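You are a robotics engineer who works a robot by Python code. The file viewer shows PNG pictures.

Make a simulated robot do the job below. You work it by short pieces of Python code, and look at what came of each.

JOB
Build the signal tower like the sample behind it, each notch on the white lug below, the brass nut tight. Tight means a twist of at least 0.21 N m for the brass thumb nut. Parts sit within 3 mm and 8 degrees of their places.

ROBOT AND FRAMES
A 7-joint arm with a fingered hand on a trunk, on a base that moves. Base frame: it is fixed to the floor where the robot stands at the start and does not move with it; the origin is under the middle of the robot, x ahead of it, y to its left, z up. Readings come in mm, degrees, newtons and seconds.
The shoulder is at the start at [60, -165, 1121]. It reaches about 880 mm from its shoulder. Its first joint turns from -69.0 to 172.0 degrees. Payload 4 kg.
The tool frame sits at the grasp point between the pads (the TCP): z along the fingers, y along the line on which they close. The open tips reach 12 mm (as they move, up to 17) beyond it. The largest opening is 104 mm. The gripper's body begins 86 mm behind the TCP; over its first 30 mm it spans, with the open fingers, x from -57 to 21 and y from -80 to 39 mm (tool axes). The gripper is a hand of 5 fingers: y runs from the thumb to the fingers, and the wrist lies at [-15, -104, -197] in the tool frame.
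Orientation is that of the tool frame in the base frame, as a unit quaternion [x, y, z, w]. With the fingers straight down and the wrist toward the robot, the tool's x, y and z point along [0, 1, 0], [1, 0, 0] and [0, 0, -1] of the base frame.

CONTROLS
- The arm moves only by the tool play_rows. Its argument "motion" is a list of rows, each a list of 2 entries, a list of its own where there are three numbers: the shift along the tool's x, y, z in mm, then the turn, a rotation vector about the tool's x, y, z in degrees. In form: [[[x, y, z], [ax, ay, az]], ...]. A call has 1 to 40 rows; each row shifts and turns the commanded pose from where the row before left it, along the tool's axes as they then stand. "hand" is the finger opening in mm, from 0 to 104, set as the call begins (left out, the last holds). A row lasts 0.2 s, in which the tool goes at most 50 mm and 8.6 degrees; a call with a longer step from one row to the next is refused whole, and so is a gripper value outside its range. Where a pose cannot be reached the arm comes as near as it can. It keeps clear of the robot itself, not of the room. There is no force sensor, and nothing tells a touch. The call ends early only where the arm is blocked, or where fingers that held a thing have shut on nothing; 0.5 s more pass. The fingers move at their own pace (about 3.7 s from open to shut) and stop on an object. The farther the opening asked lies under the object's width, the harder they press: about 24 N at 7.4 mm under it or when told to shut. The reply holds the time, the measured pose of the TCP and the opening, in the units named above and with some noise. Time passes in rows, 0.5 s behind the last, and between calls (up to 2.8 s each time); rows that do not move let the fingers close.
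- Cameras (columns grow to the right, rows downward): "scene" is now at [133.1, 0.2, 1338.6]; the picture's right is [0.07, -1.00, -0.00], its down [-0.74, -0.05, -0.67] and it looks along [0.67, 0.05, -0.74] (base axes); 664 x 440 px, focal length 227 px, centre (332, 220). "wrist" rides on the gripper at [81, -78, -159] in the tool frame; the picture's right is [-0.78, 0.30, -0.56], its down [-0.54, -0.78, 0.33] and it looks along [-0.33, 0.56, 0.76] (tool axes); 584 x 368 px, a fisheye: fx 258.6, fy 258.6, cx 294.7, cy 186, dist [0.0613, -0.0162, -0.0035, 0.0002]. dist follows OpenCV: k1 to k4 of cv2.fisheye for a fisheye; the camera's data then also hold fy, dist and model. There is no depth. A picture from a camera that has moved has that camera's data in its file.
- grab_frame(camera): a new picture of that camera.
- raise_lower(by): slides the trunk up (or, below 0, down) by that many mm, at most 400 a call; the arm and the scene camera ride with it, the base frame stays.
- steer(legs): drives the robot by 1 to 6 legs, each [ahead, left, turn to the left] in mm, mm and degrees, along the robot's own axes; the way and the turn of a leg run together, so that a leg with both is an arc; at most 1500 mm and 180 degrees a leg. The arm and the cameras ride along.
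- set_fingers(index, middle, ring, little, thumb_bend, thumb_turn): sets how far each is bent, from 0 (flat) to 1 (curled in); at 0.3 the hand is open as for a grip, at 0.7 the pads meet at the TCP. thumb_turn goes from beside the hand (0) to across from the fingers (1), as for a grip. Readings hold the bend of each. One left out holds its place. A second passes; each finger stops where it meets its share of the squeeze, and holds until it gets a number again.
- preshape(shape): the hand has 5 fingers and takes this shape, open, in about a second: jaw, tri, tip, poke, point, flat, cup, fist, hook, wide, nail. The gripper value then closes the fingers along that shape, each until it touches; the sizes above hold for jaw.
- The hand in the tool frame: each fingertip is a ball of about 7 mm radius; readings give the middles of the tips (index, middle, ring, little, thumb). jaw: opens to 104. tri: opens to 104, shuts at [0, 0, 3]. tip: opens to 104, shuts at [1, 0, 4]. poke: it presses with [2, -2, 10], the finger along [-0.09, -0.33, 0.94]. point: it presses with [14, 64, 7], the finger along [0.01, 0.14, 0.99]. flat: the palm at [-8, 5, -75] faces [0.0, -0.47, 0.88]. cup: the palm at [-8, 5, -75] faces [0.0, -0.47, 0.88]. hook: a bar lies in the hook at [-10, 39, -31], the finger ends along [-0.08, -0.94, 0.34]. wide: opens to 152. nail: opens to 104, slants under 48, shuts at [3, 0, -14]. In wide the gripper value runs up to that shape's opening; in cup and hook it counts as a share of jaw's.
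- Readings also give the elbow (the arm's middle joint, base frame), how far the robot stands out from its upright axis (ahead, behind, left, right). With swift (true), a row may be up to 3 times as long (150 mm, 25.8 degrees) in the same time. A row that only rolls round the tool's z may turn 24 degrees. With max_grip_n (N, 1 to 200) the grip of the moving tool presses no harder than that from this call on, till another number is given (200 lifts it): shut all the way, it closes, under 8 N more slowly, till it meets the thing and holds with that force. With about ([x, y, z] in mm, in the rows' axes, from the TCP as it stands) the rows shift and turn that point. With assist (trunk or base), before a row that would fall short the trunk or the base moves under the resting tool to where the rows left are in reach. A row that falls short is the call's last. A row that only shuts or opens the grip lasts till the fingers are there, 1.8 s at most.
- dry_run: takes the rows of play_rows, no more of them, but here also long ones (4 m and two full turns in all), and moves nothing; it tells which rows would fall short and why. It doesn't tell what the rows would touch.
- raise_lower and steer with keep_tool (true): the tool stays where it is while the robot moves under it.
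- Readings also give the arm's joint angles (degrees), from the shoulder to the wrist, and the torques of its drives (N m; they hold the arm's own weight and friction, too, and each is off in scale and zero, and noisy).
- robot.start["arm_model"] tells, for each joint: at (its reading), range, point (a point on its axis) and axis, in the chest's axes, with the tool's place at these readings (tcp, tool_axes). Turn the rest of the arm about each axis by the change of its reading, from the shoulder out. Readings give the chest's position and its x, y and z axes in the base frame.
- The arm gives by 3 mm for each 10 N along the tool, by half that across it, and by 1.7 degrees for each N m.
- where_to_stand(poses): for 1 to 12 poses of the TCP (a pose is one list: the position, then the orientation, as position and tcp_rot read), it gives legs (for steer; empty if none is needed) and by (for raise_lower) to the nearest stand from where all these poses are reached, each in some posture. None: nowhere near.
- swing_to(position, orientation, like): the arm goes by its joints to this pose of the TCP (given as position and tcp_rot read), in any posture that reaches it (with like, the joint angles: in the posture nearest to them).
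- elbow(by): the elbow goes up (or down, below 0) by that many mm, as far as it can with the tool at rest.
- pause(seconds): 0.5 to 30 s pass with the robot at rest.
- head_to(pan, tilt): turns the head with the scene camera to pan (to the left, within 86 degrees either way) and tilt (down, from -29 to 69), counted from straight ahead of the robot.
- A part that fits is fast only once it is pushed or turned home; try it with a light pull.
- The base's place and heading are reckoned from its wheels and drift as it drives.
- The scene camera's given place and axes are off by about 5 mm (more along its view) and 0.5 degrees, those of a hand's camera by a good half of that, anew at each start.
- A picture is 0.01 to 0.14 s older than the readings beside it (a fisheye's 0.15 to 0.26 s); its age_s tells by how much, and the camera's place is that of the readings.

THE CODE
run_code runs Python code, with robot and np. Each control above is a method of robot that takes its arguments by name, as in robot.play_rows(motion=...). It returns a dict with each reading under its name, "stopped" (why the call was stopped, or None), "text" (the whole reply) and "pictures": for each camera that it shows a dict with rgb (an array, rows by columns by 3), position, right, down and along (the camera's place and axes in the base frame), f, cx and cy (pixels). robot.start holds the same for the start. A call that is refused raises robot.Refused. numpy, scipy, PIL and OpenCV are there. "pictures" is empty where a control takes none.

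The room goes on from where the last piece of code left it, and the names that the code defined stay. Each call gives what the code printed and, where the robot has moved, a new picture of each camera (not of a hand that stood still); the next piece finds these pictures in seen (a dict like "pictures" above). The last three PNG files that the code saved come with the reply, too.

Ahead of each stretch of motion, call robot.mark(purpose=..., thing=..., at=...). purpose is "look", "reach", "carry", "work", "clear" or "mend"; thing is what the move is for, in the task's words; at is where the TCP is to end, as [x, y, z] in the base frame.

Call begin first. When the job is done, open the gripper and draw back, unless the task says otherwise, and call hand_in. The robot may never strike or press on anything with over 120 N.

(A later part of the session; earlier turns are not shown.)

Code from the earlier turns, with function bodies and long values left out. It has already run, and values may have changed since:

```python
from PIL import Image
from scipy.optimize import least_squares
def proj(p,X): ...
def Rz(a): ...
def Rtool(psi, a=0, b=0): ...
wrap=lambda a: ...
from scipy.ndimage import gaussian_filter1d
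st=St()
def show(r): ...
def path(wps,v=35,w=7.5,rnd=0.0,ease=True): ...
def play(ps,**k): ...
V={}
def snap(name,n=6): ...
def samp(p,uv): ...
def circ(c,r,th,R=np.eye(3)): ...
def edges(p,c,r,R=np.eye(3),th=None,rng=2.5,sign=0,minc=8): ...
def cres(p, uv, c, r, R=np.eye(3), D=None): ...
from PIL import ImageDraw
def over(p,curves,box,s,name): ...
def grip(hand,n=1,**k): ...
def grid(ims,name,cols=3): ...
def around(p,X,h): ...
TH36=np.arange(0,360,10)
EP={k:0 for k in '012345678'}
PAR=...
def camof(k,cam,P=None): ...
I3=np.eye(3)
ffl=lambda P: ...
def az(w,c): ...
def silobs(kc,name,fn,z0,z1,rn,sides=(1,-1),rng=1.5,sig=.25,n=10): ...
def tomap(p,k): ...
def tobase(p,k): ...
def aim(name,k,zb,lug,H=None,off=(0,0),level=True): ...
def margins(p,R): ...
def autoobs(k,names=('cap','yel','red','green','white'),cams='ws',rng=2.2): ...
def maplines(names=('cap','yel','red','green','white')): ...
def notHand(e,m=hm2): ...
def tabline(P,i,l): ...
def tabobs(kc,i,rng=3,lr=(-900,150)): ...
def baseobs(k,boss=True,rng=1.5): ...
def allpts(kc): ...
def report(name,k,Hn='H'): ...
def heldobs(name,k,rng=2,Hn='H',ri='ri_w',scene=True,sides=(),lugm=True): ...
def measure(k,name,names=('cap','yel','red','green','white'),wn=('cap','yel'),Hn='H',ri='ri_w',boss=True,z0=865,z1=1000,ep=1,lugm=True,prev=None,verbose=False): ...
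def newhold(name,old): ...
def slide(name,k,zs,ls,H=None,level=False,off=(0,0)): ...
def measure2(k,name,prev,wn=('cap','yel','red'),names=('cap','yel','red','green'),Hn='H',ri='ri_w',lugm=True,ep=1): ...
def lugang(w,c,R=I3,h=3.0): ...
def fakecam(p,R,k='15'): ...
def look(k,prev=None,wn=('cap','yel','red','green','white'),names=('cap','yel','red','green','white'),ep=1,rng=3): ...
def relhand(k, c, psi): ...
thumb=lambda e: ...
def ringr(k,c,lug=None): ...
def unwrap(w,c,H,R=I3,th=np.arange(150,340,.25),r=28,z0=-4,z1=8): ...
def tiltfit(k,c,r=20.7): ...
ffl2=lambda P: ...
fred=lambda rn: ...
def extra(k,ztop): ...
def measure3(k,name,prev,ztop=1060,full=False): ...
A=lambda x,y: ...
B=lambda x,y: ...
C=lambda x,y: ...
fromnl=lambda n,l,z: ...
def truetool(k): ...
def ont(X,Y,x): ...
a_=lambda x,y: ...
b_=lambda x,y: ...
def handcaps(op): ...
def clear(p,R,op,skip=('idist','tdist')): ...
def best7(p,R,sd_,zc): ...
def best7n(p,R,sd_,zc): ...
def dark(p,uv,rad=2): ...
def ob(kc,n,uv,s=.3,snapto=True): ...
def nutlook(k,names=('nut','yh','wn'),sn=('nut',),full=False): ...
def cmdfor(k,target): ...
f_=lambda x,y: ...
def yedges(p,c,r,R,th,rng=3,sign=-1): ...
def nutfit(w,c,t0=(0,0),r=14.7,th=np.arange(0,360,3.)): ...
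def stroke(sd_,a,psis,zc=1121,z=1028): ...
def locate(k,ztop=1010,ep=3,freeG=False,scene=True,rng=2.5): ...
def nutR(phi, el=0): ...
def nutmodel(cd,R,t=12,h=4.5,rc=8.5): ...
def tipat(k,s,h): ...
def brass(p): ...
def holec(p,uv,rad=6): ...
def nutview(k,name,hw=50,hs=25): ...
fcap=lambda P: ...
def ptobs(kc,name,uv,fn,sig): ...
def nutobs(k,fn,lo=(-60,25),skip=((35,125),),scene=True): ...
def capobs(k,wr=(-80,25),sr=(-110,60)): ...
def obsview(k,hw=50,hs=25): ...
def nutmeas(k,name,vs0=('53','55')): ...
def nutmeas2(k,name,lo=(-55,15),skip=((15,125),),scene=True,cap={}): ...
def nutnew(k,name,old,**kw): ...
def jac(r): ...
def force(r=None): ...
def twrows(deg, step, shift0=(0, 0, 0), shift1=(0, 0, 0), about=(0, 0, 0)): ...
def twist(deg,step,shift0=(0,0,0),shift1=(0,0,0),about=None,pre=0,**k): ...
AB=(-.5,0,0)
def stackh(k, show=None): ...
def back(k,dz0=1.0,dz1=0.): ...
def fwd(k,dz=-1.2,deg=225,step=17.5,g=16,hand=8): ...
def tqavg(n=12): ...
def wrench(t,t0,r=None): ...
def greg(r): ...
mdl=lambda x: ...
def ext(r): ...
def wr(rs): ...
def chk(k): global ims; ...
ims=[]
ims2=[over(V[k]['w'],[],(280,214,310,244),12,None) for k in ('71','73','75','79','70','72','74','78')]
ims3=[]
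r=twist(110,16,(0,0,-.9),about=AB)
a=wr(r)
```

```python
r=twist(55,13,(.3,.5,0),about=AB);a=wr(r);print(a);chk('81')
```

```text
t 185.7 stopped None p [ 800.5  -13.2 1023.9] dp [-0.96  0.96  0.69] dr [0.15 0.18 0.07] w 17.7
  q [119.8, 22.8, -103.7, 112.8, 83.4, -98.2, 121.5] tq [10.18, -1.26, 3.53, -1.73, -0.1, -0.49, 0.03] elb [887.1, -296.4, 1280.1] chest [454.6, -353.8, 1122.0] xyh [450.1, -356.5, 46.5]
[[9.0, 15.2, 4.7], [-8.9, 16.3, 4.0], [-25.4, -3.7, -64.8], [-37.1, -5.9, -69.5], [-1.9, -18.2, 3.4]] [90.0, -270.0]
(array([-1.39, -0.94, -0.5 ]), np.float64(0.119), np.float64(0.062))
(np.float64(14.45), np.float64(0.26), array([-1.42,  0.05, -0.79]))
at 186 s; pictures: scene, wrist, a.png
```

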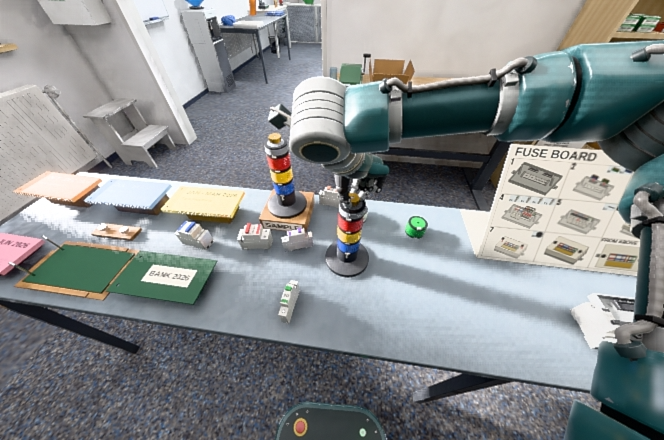

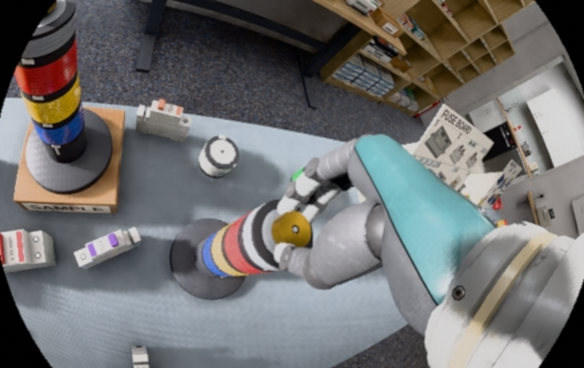

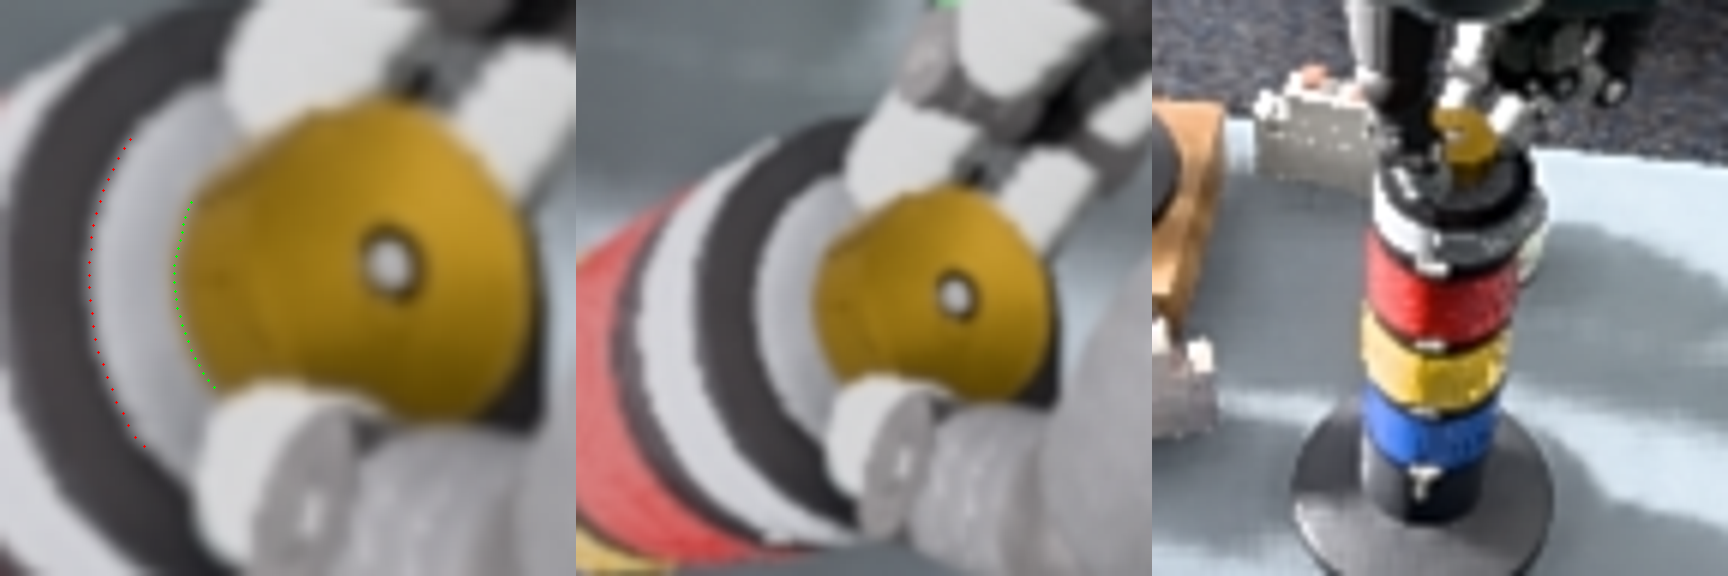

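```python
r=twist(60,11,about=AB);a=wr(r);print(a);chk('82')
```

```text
t 187.3 stopped None p [ 799.5  -16.1 1023.2] dp [-2.43 -1.77 -0.01] dr [-0.04  0.11 -0.12] w 16.8
  q [126.0, 6.3, -119.3, 88.3, 117.8, -106.6, 162.6] tq [11.61, 0.93, 2.46, -3.28, -0.55, -0.58, 0.35] elb [819.2, -237.5, 1311.8] chest [452.8, -354.5, 1120.8] xyh [450.1, -356.6, 46.4]
[[9.0, 15.2, 4.7], [-9.5, 15.2, 4.3], [-25.4, -3.7, -64.8], [-37.1, -5.9, -69.5], [-3.8, -18.3, 1.9]] [30.0, -330.0]
(array([ 1.46,  2.07, -0.02]), np.float64(0.29), np.float64(0.062))
(np.float64(14.96), np.float64(-0.69), array([-0.57, -0.14, -1.1 ]))
at 187 s; pictures: scene, wrist, a.png
```

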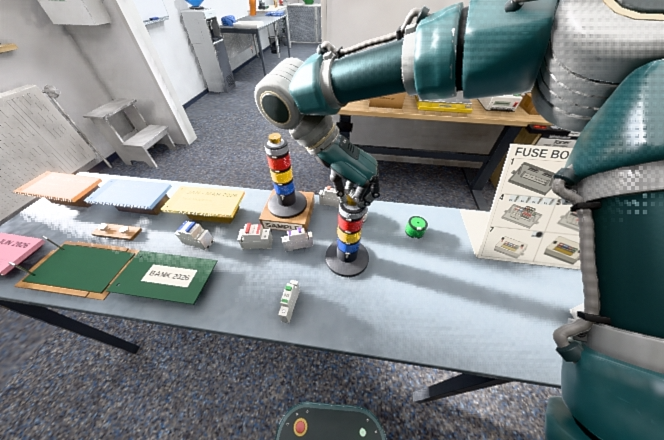

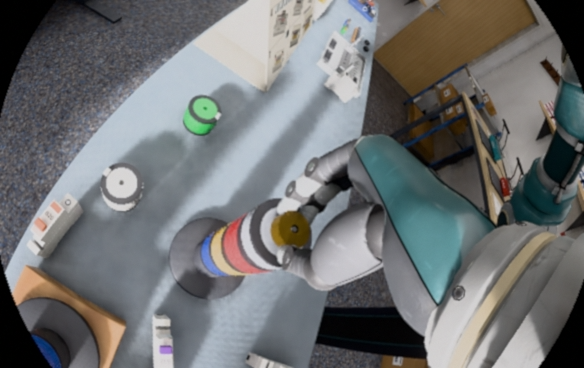

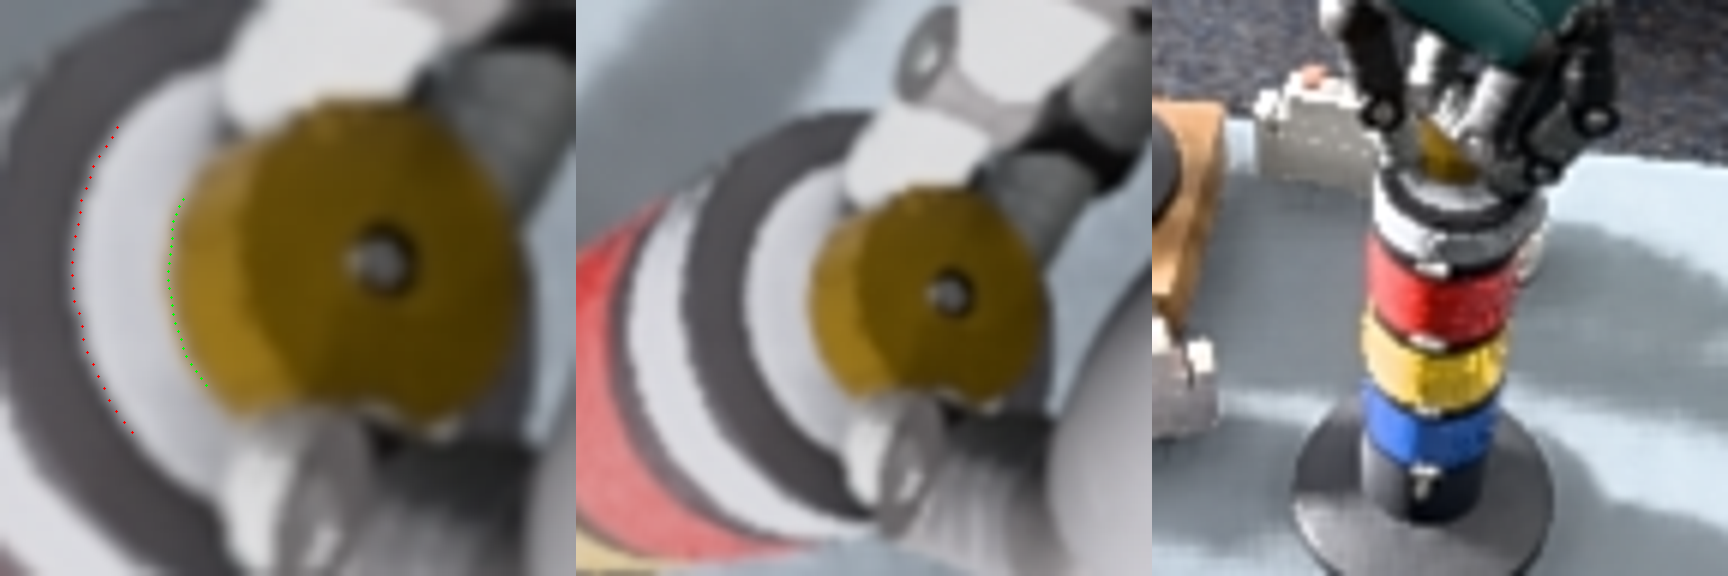

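```python
rows=[[[0,0,0],[0,0,a]] for a in (5,5,5,5)]
t=robot.dry_run(motion=rows)['text'];print(t)
if 'every row' in t:
    r=robot.play_rows(motion=rows,max_grip_n=22);st.R=st.R@Rz(20);show(r);print(r['fingertips'],wr(r));rs=[r]
    for i in range(2): r=robot.pause(seconds=.5);show(r);print(r['fingertips'],wr(r));rs.append(r)
    print(wr(rs));chk('83')
```

```text
every row is in reach
fingertips at the last pose, as now bent (base frame): [[814.0, -25.0, 1019.0], [797.0, -31.0, 1019.0], [776.0, -19.0, 1088.0], [764.0, -21.0, 1093.0], [791.0, 2.0, 1021.0]]
t 188.6 stopped None p [ 799.5  -12.7 1023.7] dp [-2.43  1.63  0.49] dr [ 0.13 -0.09 -0.19] w 16.8
  q [127.9, 2.2, -127.1, 80.3, 132.0, -106.3, 173.2] tq [12.89, 2.69, 1.58, -3.85, -0.83, -0.98, 0.34] elb [799.1, -223.8, 1316.8] chest [453.1, -353.6, 1119.2] xyh [450.1, -356.5, 46.5]
[[8.6, 15.3, 4.0], [-8.8, 13.2, 2.7], [-25.4, -3.7, -64.8], [-37.1, -5.9, -69.5], [-1.4, -18.8, 3.0]] (array([3.57, 1.06, 2.13]), np.float64(0.183), np.float64(0.062))
t 189.1 stopped None p [ 799.6  -12.5 1023.7] dp [-2.33  1.83  0.49] dr [ 0.13 -0.09 -0.19] w 17.0
  q [127.9, 2.2, -127.0, 80.3, 132.0, -106.2, 173.2] tq [12.85, 2.58, 1.26, -3.92, -0.79, -1.1, 0.37] elb [799.1, -223.8, 1316.8] chest [453.2, -353.5, 1119.3] xyh [450.1, -356.5, 46.5]
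[[8.2, 15.8, 4.5], [-10.3, 12.8, 3.2], [-25.4, -3.7, -64.8], [-37.1, -5.9, -69.5], [-1.4, -18.8, 3.0]] (array([3.81, 0.44, 1.91]), np.float64(0.231), np.float64(0.061))
t 189.6 stopped None p [ 799.6  -12.5 1023.7] dp [-2.33  1.83  0.49] dr [ 0.13 -0.09 -0.19] w 17.0
  q [127.9, 2.1, -127.0, 80.3, 132.0, -106.2, 173.2] tq [12.89, 2.62, 1.16, -3.79, -0.81, -1.1, 0.36] elb [799.1, -223.8, 1316.8] chest [453.2, -353.5, 1119.3] xyh [450.1, -356.5, 46.5]
[[8.2, 15.8, 4.5], [-10.3, 12.8, 3.2], [-25.4, -3.7, -64.8], [-37.1, -5.9, -69.5], [-1.4, -18.8, 3.0]] (array([3.93, 0.31, 1.74]), np.float64(0.213), np.float64(0.061))
(array([3.71, 0.63, 1.9 ]), np.float64(0.205), np.float64(0.039))
(np.float64(14.89), np.float64(-0.57), array([ 0.73,  0.05, -0.14]))
at 190 s; pictures: scene, wrist, a.png
```

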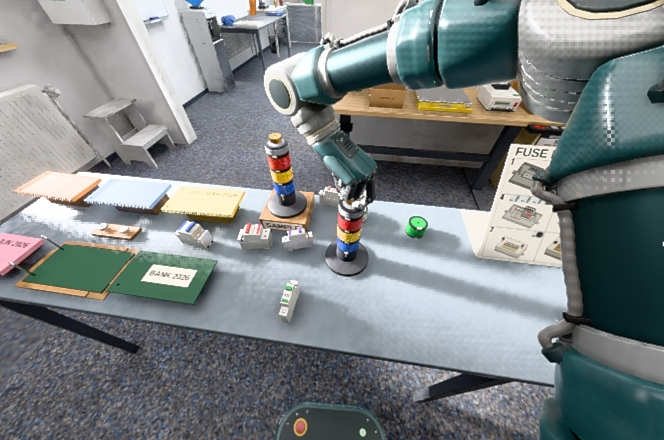

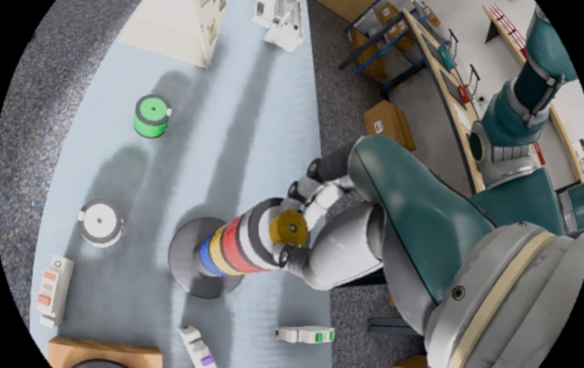

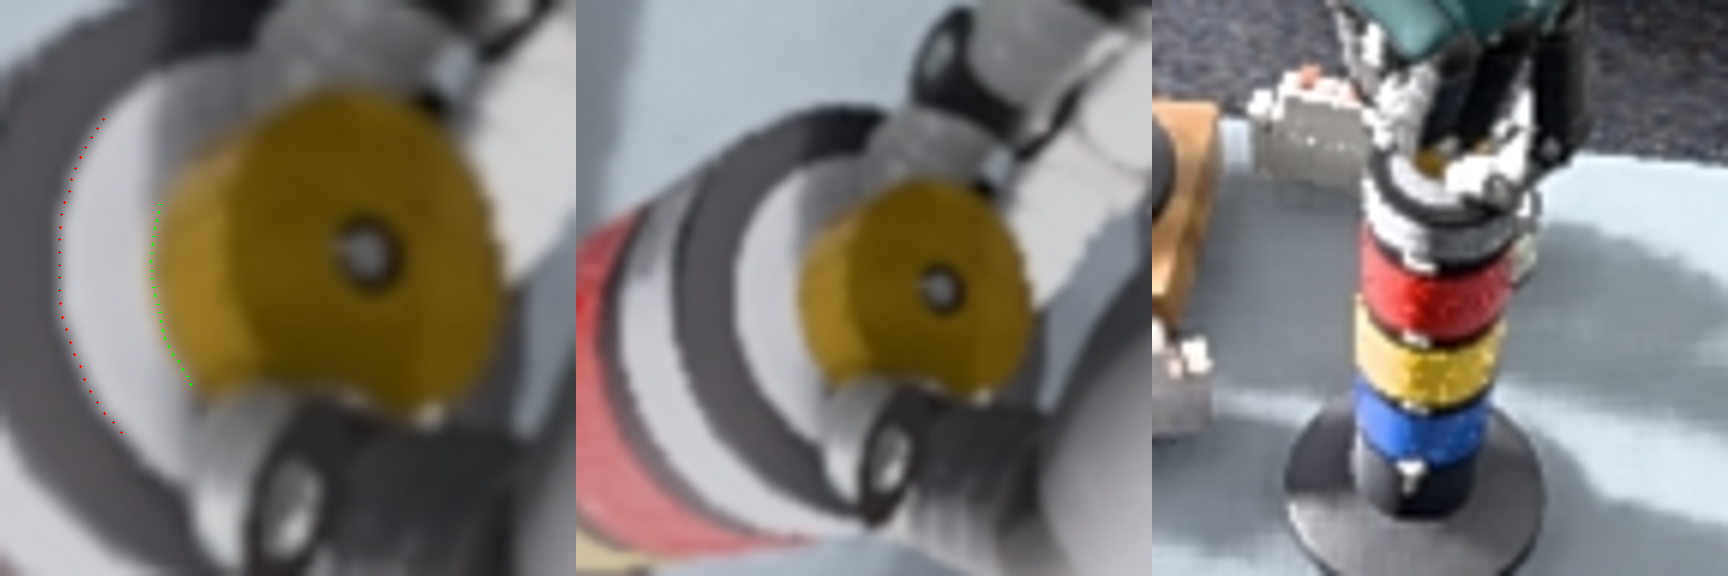

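```python
r=twist(-160,21,(0,0,.6),(0,-.7,-.3),about=AB,pre=1,hand=34);print(wr(r));chk('84')
```

```text
t 192.9 stopped None p [ 799.4  -14.1 1024. ] dp [-1.56  1.11  0.49] dr [0.23 0.23 0.11] w 35.0
  q [123.2, 43.7, -111.0, 117.5, 93.1, -49.0, 32.6] tq [9.95, -2.98, 4.21, -1.57, -0.07, 0.72, 0.02] elb [925.6, -420.0, 1256.2] chest [455.0, -356.0, 1120.8] xyh [450.1, -356.5, 46.5]
[[9.2, 24.6, 3.4], [-8.3, 24.5, 4.0], [-24.5, -6.3, -54.9], [-36.1, -7.8, -62.1], [-0.1, -26.3, 3.1]] [170.0, -190.0]
(array([-0.62,  0.28, -0.1 ]), np.float64(-0.027), np.float64(0.065))
(np.float64(15.69), np.float64(0.29), array([-2.13,  2.41, -1.13]))
at 193 s; pictures: scene, wrist, a.png
```

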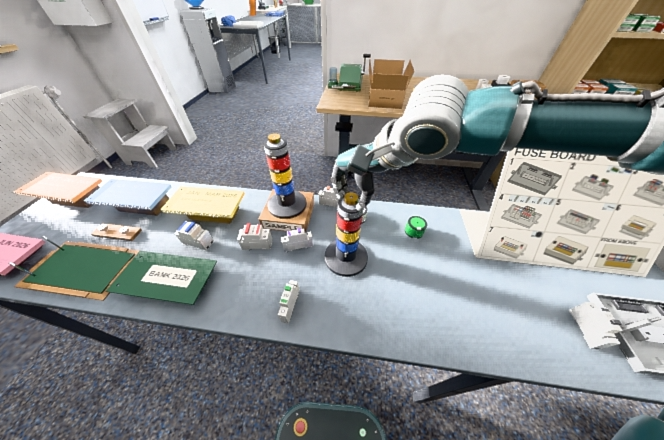

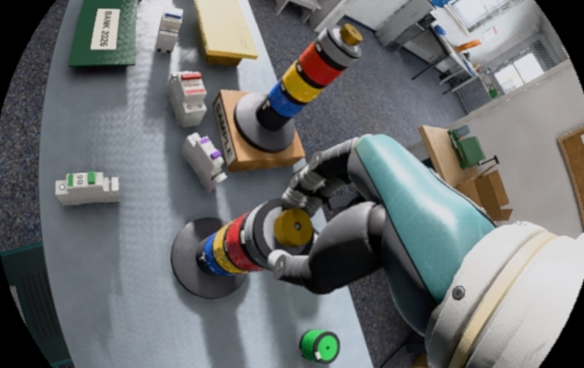

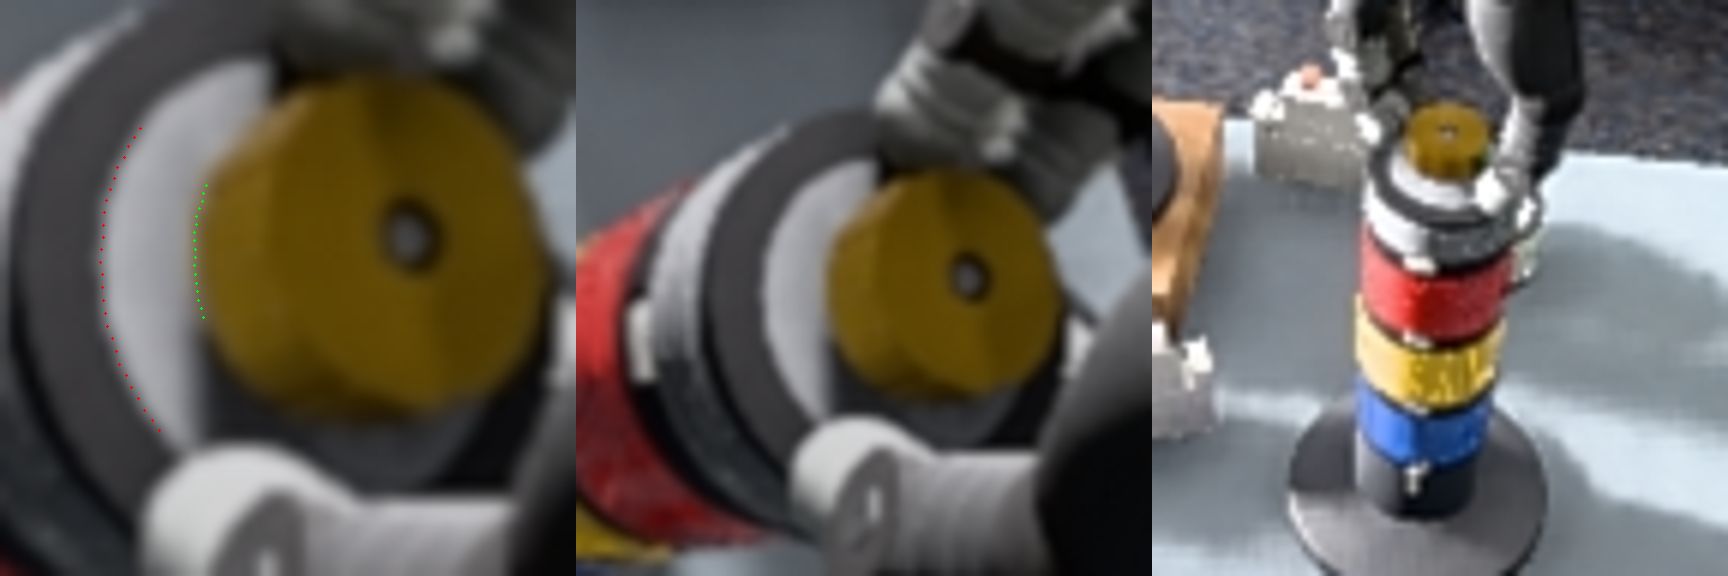

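```python
pn=st.p+[1.5,2.2,-.3]
r=play([(pn,st.R)]*4,hand=0,max_grip_n=200);print(r['fingertips'],wr(r))
r=play(path([(st.p+[0,-.8,0],Rtool(50,0))],w=7));print(r['fingertips'],wr(r));chk('85')
```

```text
t 194.4 stopped None p [ 800.1  -12.  1022. ] dp [-2.36  1.01 -1.21] dr [0.34 0.23 0.  ] w 23.5
  q [123.1, 43.3, -111.0, 116.9, 93.1, -49.0, 32.6] tq [10.07, -2.42, 3.58, -1.25, -0.05, 0.09, -0.09] elb [924.3, -415.7, 1255.8] chest [454.7, -355.5, 1120.8] xyh [450.1, -356.5, 46.5]
[[8.8, 13.7, 3.8], [-8.6, 16.5, 3.6], [-24.1, -7.6, -56.9], [-36.6, -7.5, -64.1], [1.1, -17.7, 2.4]] (array([ 0.5 , -2.67, -0.06]), np.float64(-0.071), np.float64(0.065))
t 196.3 stopped None p [ 802.2  -13.5 1023.4] dp [-0.26  0.31  0.19] dr [0.4  0.1  0.01] w 16.9
  q [130.4, 32.7, -115.7, 121.0, 79.4, -65.9, 87.0] tq [10.24, -3.45, 4.4, -2.87, -0.46, 0.82, 0.33] elb [896.2, -377.1, 1304.0] chest [455.4, -356.5, 1120.4] xyh [450.2, -356.7, 46.4]
[[9.4, 12.2, 3.1], [-8.1, 15.5, 3.9], [-25.1, -4.9, -65.2], [-36.8, -7.0, -71.2], [-4.2, -17.6, 2.3]] (array([-2.7 ,  3.27, -0.15]), np.float64(0.228), np.float64(0.061))
(np.float64(17.23), np.float64(0.77), array([-1.44, -5.92, -2.11]))
at 196 s; pictures: scene, wrist, a.png
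```

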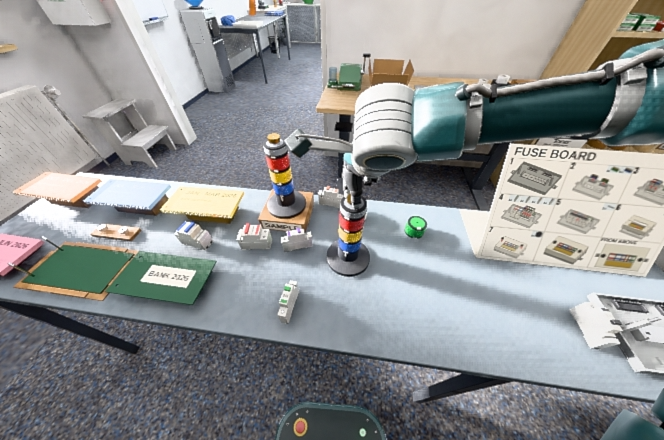

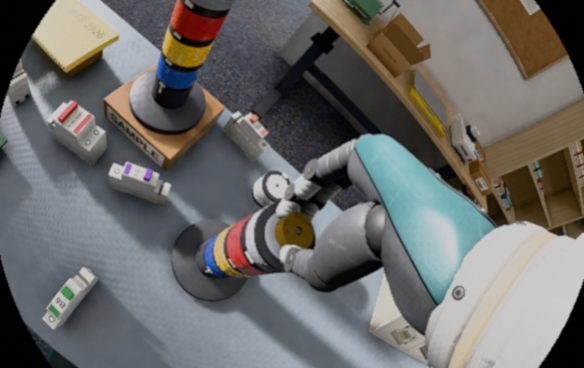

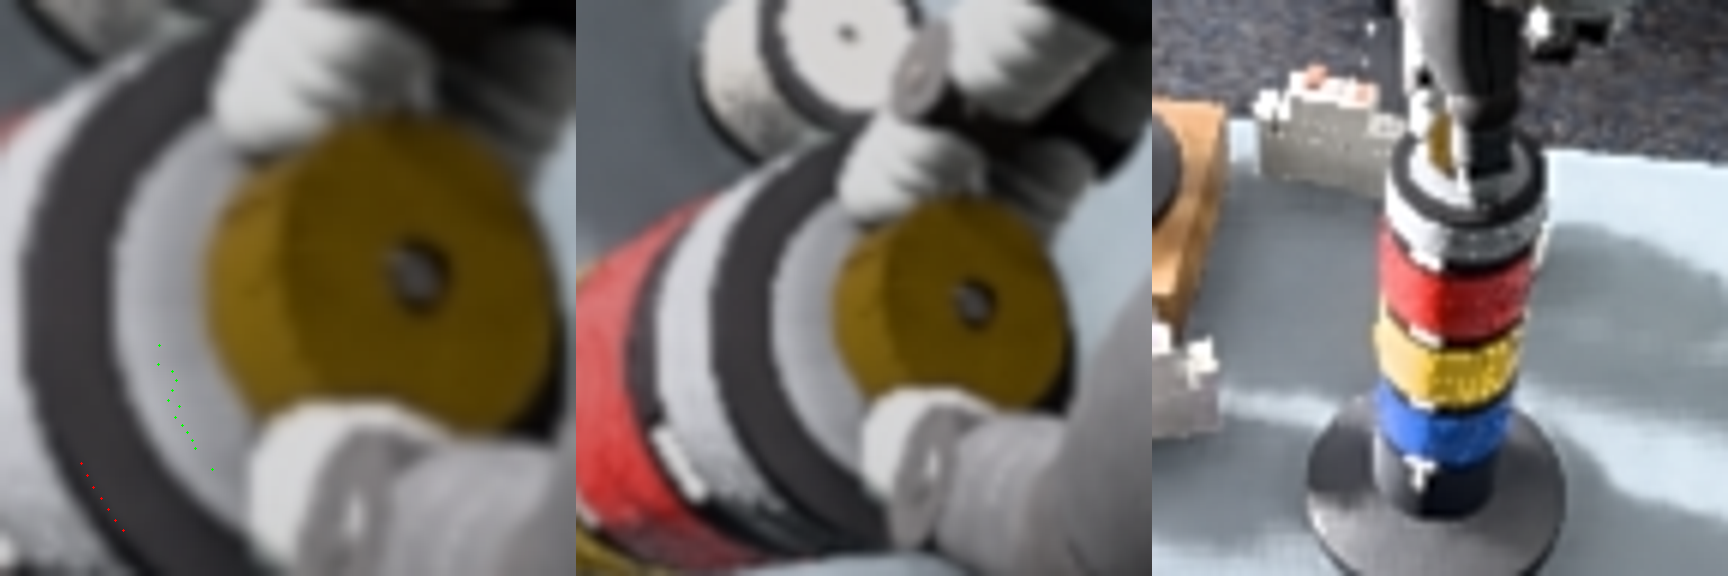

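```python
ims=[]
for k in ('52','79','82','83','84','85'):
    p=camof(k,'s');c,r_,R=ffl(PAR)
    ims.append(over(p,[circ(c,r_,TH36,I3),circ(np.r_[PAR['rod'][:2],1009.4],20.8,TH36,I3),np.array([np.r_[PAR['rod'][:2]+28*np.array([np.cos(np.radians(221)),np.sin(np.radians(221))]),z] for z in (857,899,941,983)])],around(p,PAR['rod']-[0,0,100],48),6,None))
grid(ims,'a.png',3)
ims=[]
for k in ('80','84','85'):
    p=camof(k,'w');c,r_,R=ffl2(PAR)
    ims.append(over(p,[circ(c,r_,TH36,I3),circ(np.r_[PAR['rod'][:2],1009.4],20.8,TH36,I3),np.array([np.r_[PAR['rod'][:2]+28*np.array([np.cos(np.radians(221)),np.sin(np.radians(221))]),z] for z in (857,899,941,983)])],(160,185,310,315),4,None))
grid(ims,'b.png',3)
print(ffl(PAR),ffl2(PAR))
```

```text
(array([815.92, -11.45, 807.44]), np.float64(59.94057990546371), array([[1., 0., 0.],
       [0., 1., 0.],
       [0., 0., 1.]])) (array([815.92, -11.45, 807.44]), np.float64(60.60523965833431), array([[1., 0., 0.],
       [0., 1., 0.],
       [0., 0., 1.]]))
at 196 s; pictures: a.png, b.png
```

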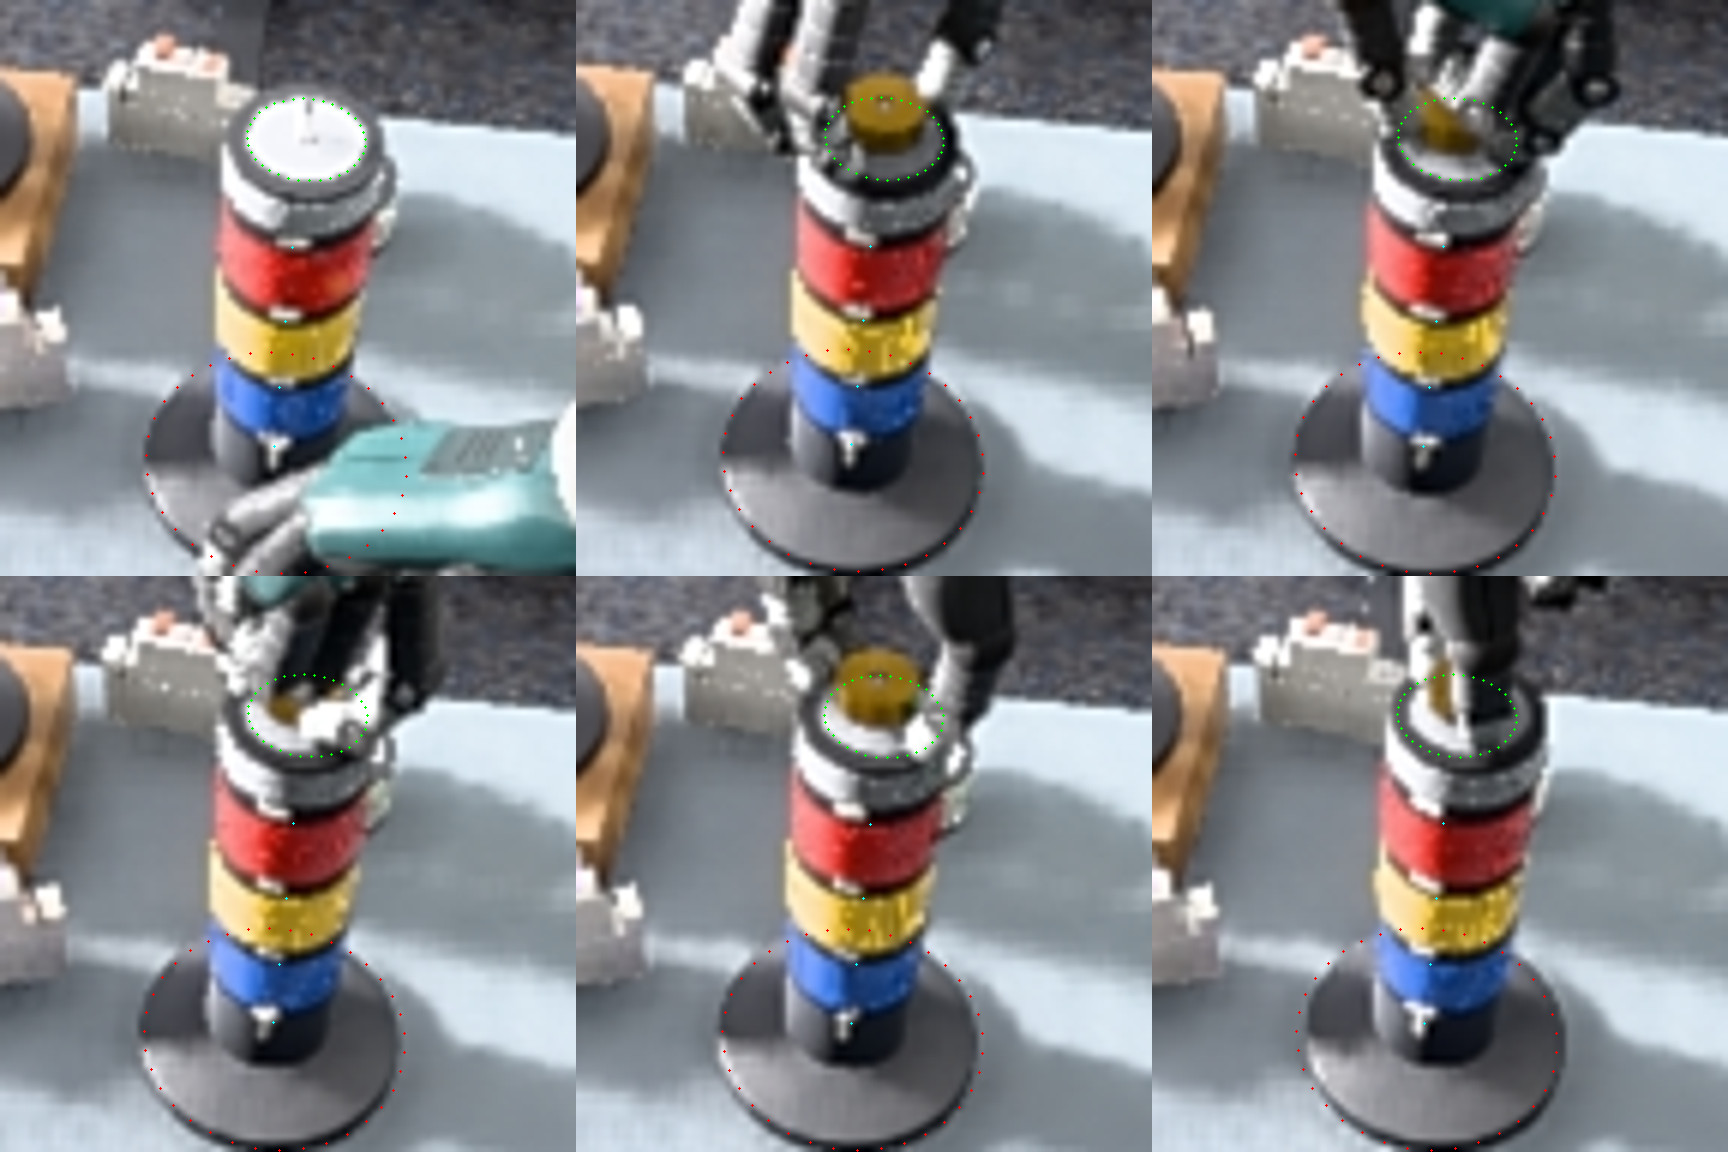

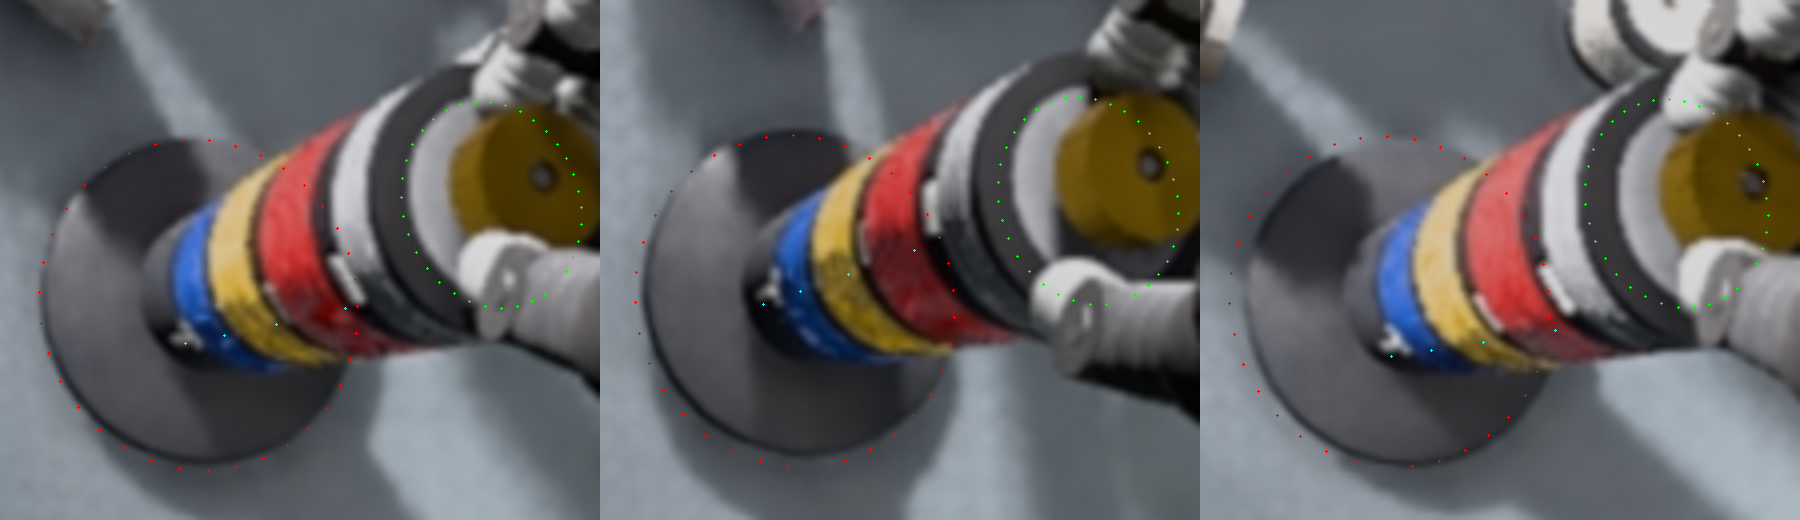

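```python
def towerfit(k,cam='w',c0=None,show=None,wr_=(-60,22)):
    w=camof(k,cam);c0=PAR['rod'][:2].copy() if c0 is None else np.array(c0,float);th=np.arange(0,360,3.);d=wrap(th-az(w,np.r_[c0,900])+180)
    cf=c0.copy();cc=c0.copy()
    for it in range(4):
        e=edges(w,np.r_[cf,797.1],60.0,I3,th=th[np.abs(d)<70],rng=4 if it<2 else 1.5,sign=1)
        e1=edges(w,np.r_[cf,807.4],60.3,I3,th=th[(np.abs(d)>90)&(np.abs(d)<125)],rng=4 if it<2 else 1.5,sign=1)
        cf=least_squares(lambda x:np.r_[cres(w,e,np.r_[x,797.1],60.0),cres(w,e1,np.r_[x,807.4],60.3) if len(e1) else []],cf,loss='cauchy',f_scale=.3).x
        e2=edges(w,np.r_[cc,1009.4],20.85,I3,th=th[(d>wr_[0])&(d<wr_[1])],rng=5 if it<2 else 1.5,sign=-1)
        cc=least_squares(lambda x:cres(w,e2,np.r_[x,1009.4],20.85),cc,loss='cauchy',f_scale=.3).x
    if show is not None: show.append(over(w,[e,e1,e2] if len(e1) else [e,e2],(160,185,310,315) if cam=='w' else around(w,np.r_[c0,920],60),4,None))
    return cf,cc
def unw(k,cam,cf,cc,th=np.arange(170,260,.2)):
    w=camof(k,cam);zs=np.arange(1000,835,-.2);uv=np.array([proj(w,circ(np.r_[cf+(cc-cf)*(z-802)/(1009.4-802),z],28,th,I3)) for z in zs]);a=samp(w,uv)
    im=Image.fromarray((255*(np.clip(a,0,255)/255)**.75).astype(np.uint8));d=ImageDraw.Draw(im)
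    for t in range(180,260,10): x=(t-th[0])*5;d.line((x,0,x,6),fill='red');d.text((x-8,6),str(t),fill='red')
    out=[]
    for z0 in (857,899,941,983):
        m=(zs>z0-.5)&(zs<z0+4.5);pr=gaussian_filter1d(a[m].min(2).mean(0),4);ww=(th>188)&(th<240);i=np.argmax(gaussian_filter1d(pr,25)*ww);g=np.gradient(pr)
        l=i-80+np.argmax(g[i-80:i-15]);h=i+15+np.argmin(g[i+15:i+80]);out.append((round((th[l]+th[h])/2,1),round(th[h]-th[l],1)))
        for j in (l,h): d.line((j,(1000-z0-8)*5,j,(1000-z0-5)*5),fill='lime')
    print(k,cam,'lugs base..red',out);return im
ims=[];us=[]
for k,c0 in (('76',(816,-11)),('80',(816,-11)),('84',(816.5,-8)),('85',(822,-12))):
    cf,cc=towerfit(k,'w',c0,ims);print(k,cf-PAR['rod'][:2],cc-PAR['rod'][:2]);us.append(unw(k,'w',cf,cc))
grid(ims,'a.png',2);grid(us,'b.png',4)
```

```text
76 [0.29 0.15] [-0.19  0.5 ]
76 w lugs base..red [(np.float64(221.6), np.float64(7.6)), (np.float64(189.1), np.float64(16.6)), (np.float64(192.4), np.float64(14.8)), (np.float64(187.0), np.float64(29.6))]
80 [0.42 1.48] [1.57 1.52]
80 w lugs base..red [(np.float64(220.0), np.float64(20.4)), (np.float64(188.7), np.float64(11.8)), (np.float64(212.0), np.float64(20.8)), (np.float64(211.2), np.float64(23.6))]
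84 [0.83 4.1 ] [1.66 3.92]
84 w lugs base..red [(np.float64(218.1), np.float64(8.2)), (np.float64(186.0), np.float64(27.6)), (np.float64(211.5), np.float64(21.8)), (np.float64(208.8), np.float64(22.8))]
85 [ 5.18 -1.52] [ 6.71 -1.5 ]
85 w lugs base..red [(np.float64(206.6), np.float64(7.6)), (np.float64(190.7), np.float64(18.6)), (np.float64(202.0), np.float64(22.4)), (np.float64(198.4), np.float64(23.6))]
at 196 s; pictures: a.png, b.png
```

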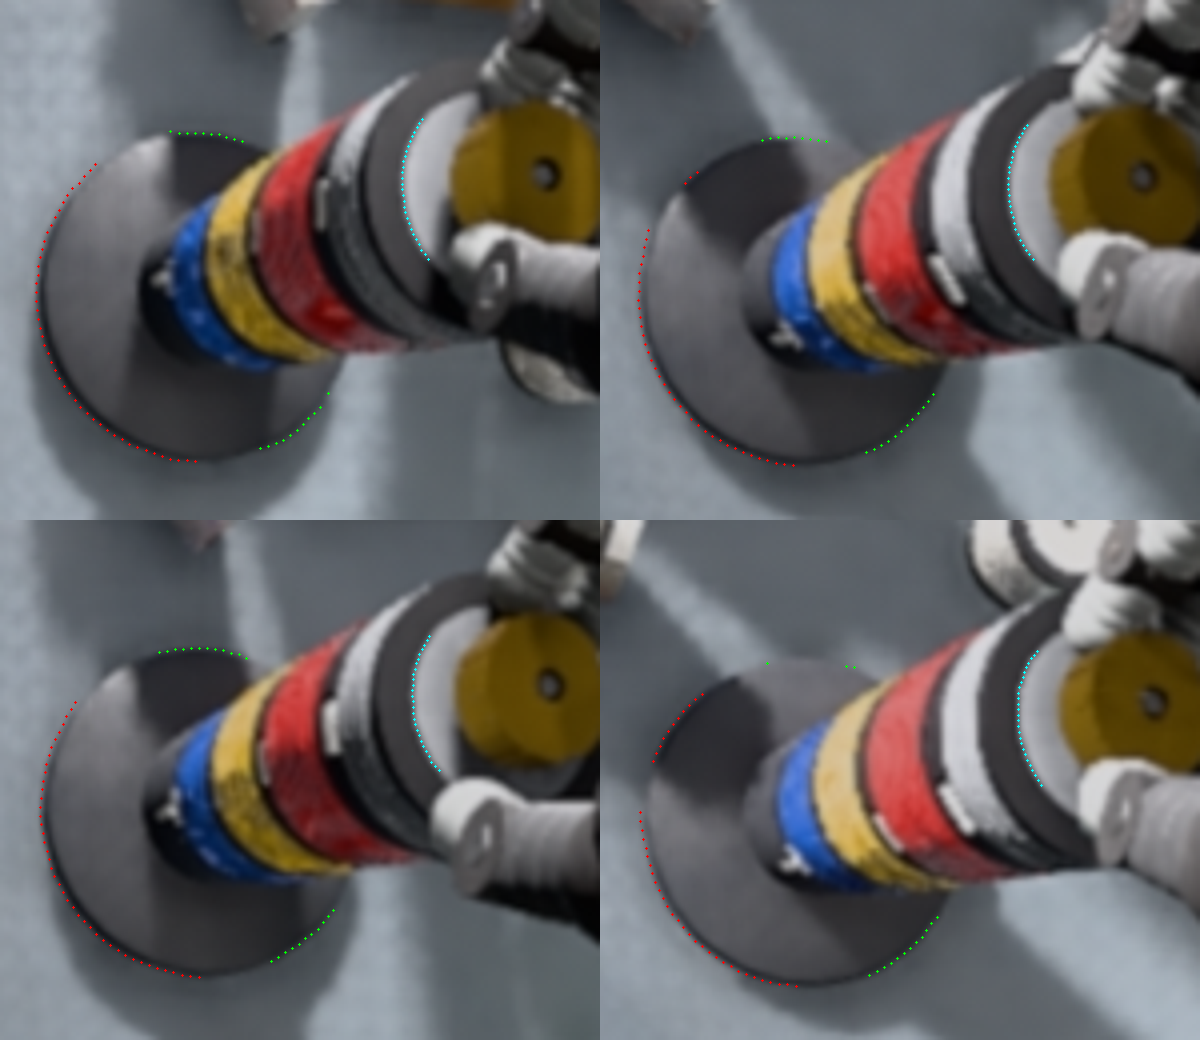

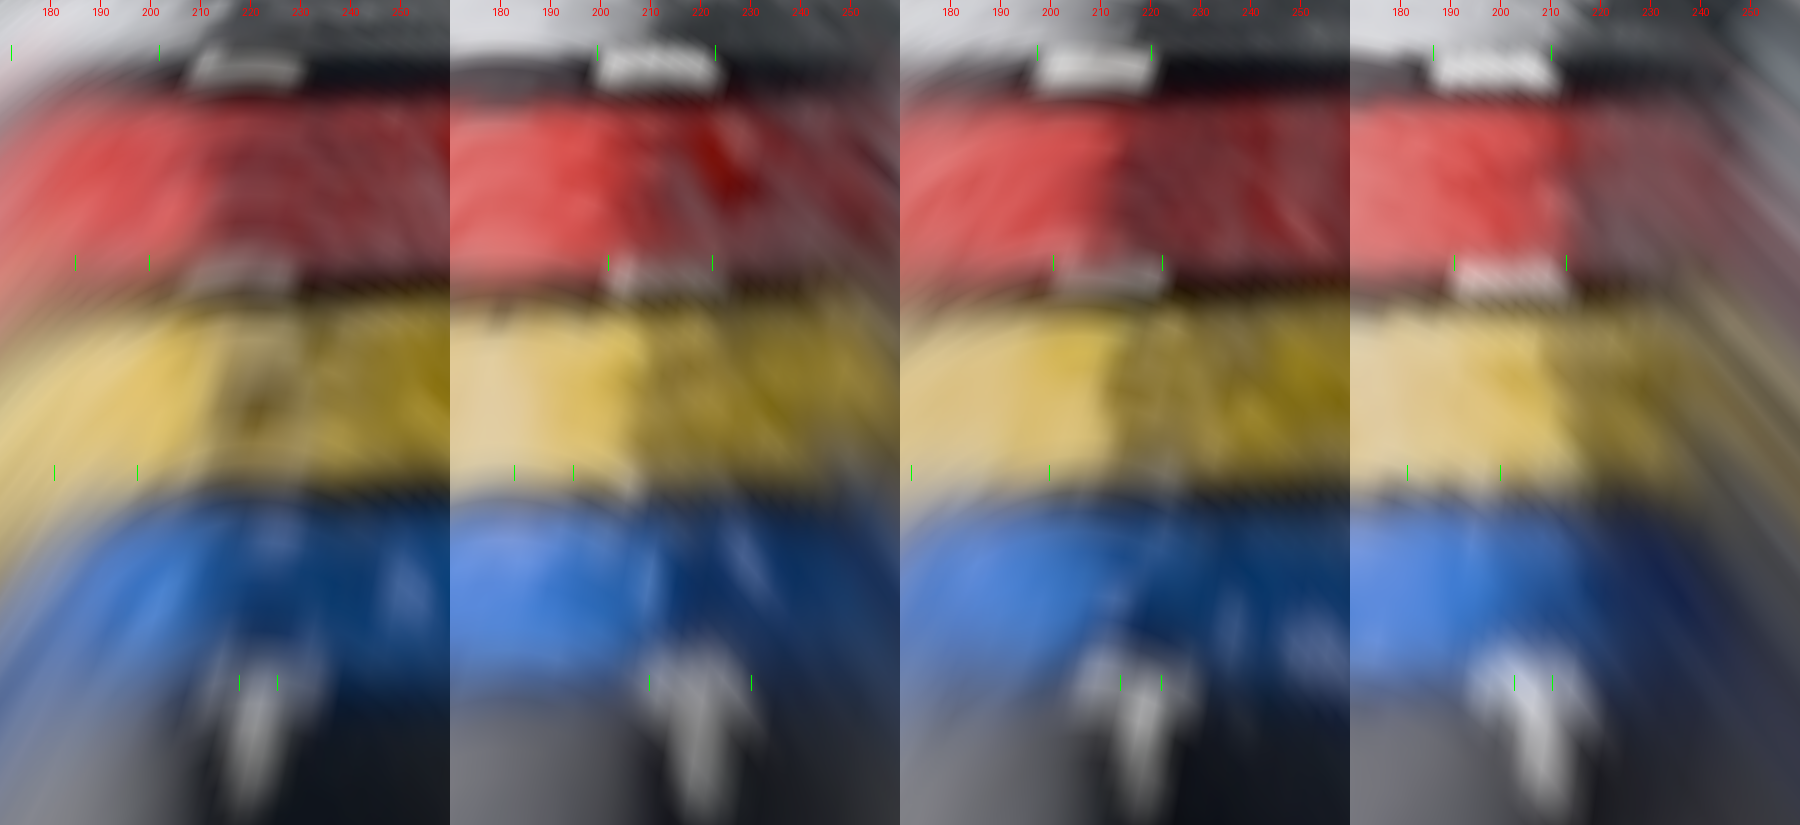

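```python
r=play(path([(st.p+[1.5,-1.8,-4.5],st.R)],v=2,ease=False));print(r['fingertips'],wr(r))
def tw(k,c0):
    snap(k);EP[k]=3;ims=[];cf,cc=towerfit(k,'w',c0,ims);print(k,cf-PAR['rod'][:2],cc-PAR['rod'][:2]);u=unw(k,'w',cf,cc)
    p=camof(k,'s');grid([ims[0].resize((600,520)),over(V[k]['w'],[],(262,198,327,263),8,None).resize((600,520)),over(p,[],around(p,PAR['rod']-[0,0,100],52),5,None).resize((600,520))],'a.png',3);u.save('b.png');return cf
cf=tw('86',(821,-13))
```

```text
t 197.1 stopped None p [ 802.   -13.5 1023. ] dp [-1.96  2.11  4.29] dr [0.62 0.02 0.38] w 17.0
  q [130.2, 33.1, -115.8, 121.2, 79.0, -65.6, 86.7] tq [7.31, -2.67, 1.33, -1.07, 0.03, -0.19, 0.24] elb [895.1, -376.3, 1304.1] chest [454.6, -355.9, 1121.1] xyh [450.1, -356.6, 46.5]
[[9.4, 12.2, 3.1], [-9.1, 16.5, 4.9], [-25.1, -4.9, -65.2], [-36.8, -7.0, -71.2], [-2.1, -18.2, 2.1]] (array([-0.23,  0.95, -7.09]), np.float64(0.315), np.float64(0.061))
86 [ 4.27 -1.66] [ 5.76 -2.55]
86 w lugs base..red [(np.float64(199.9), np.float64(16.2)), (np.float64(194.0), np.float64(12.0)), (np.float64(198.9), np.float64(23.8)), (np.float64(196.2), np.float64(23.2))]
at 197 s; pictures: scene, wrist, a.png, b.png
```

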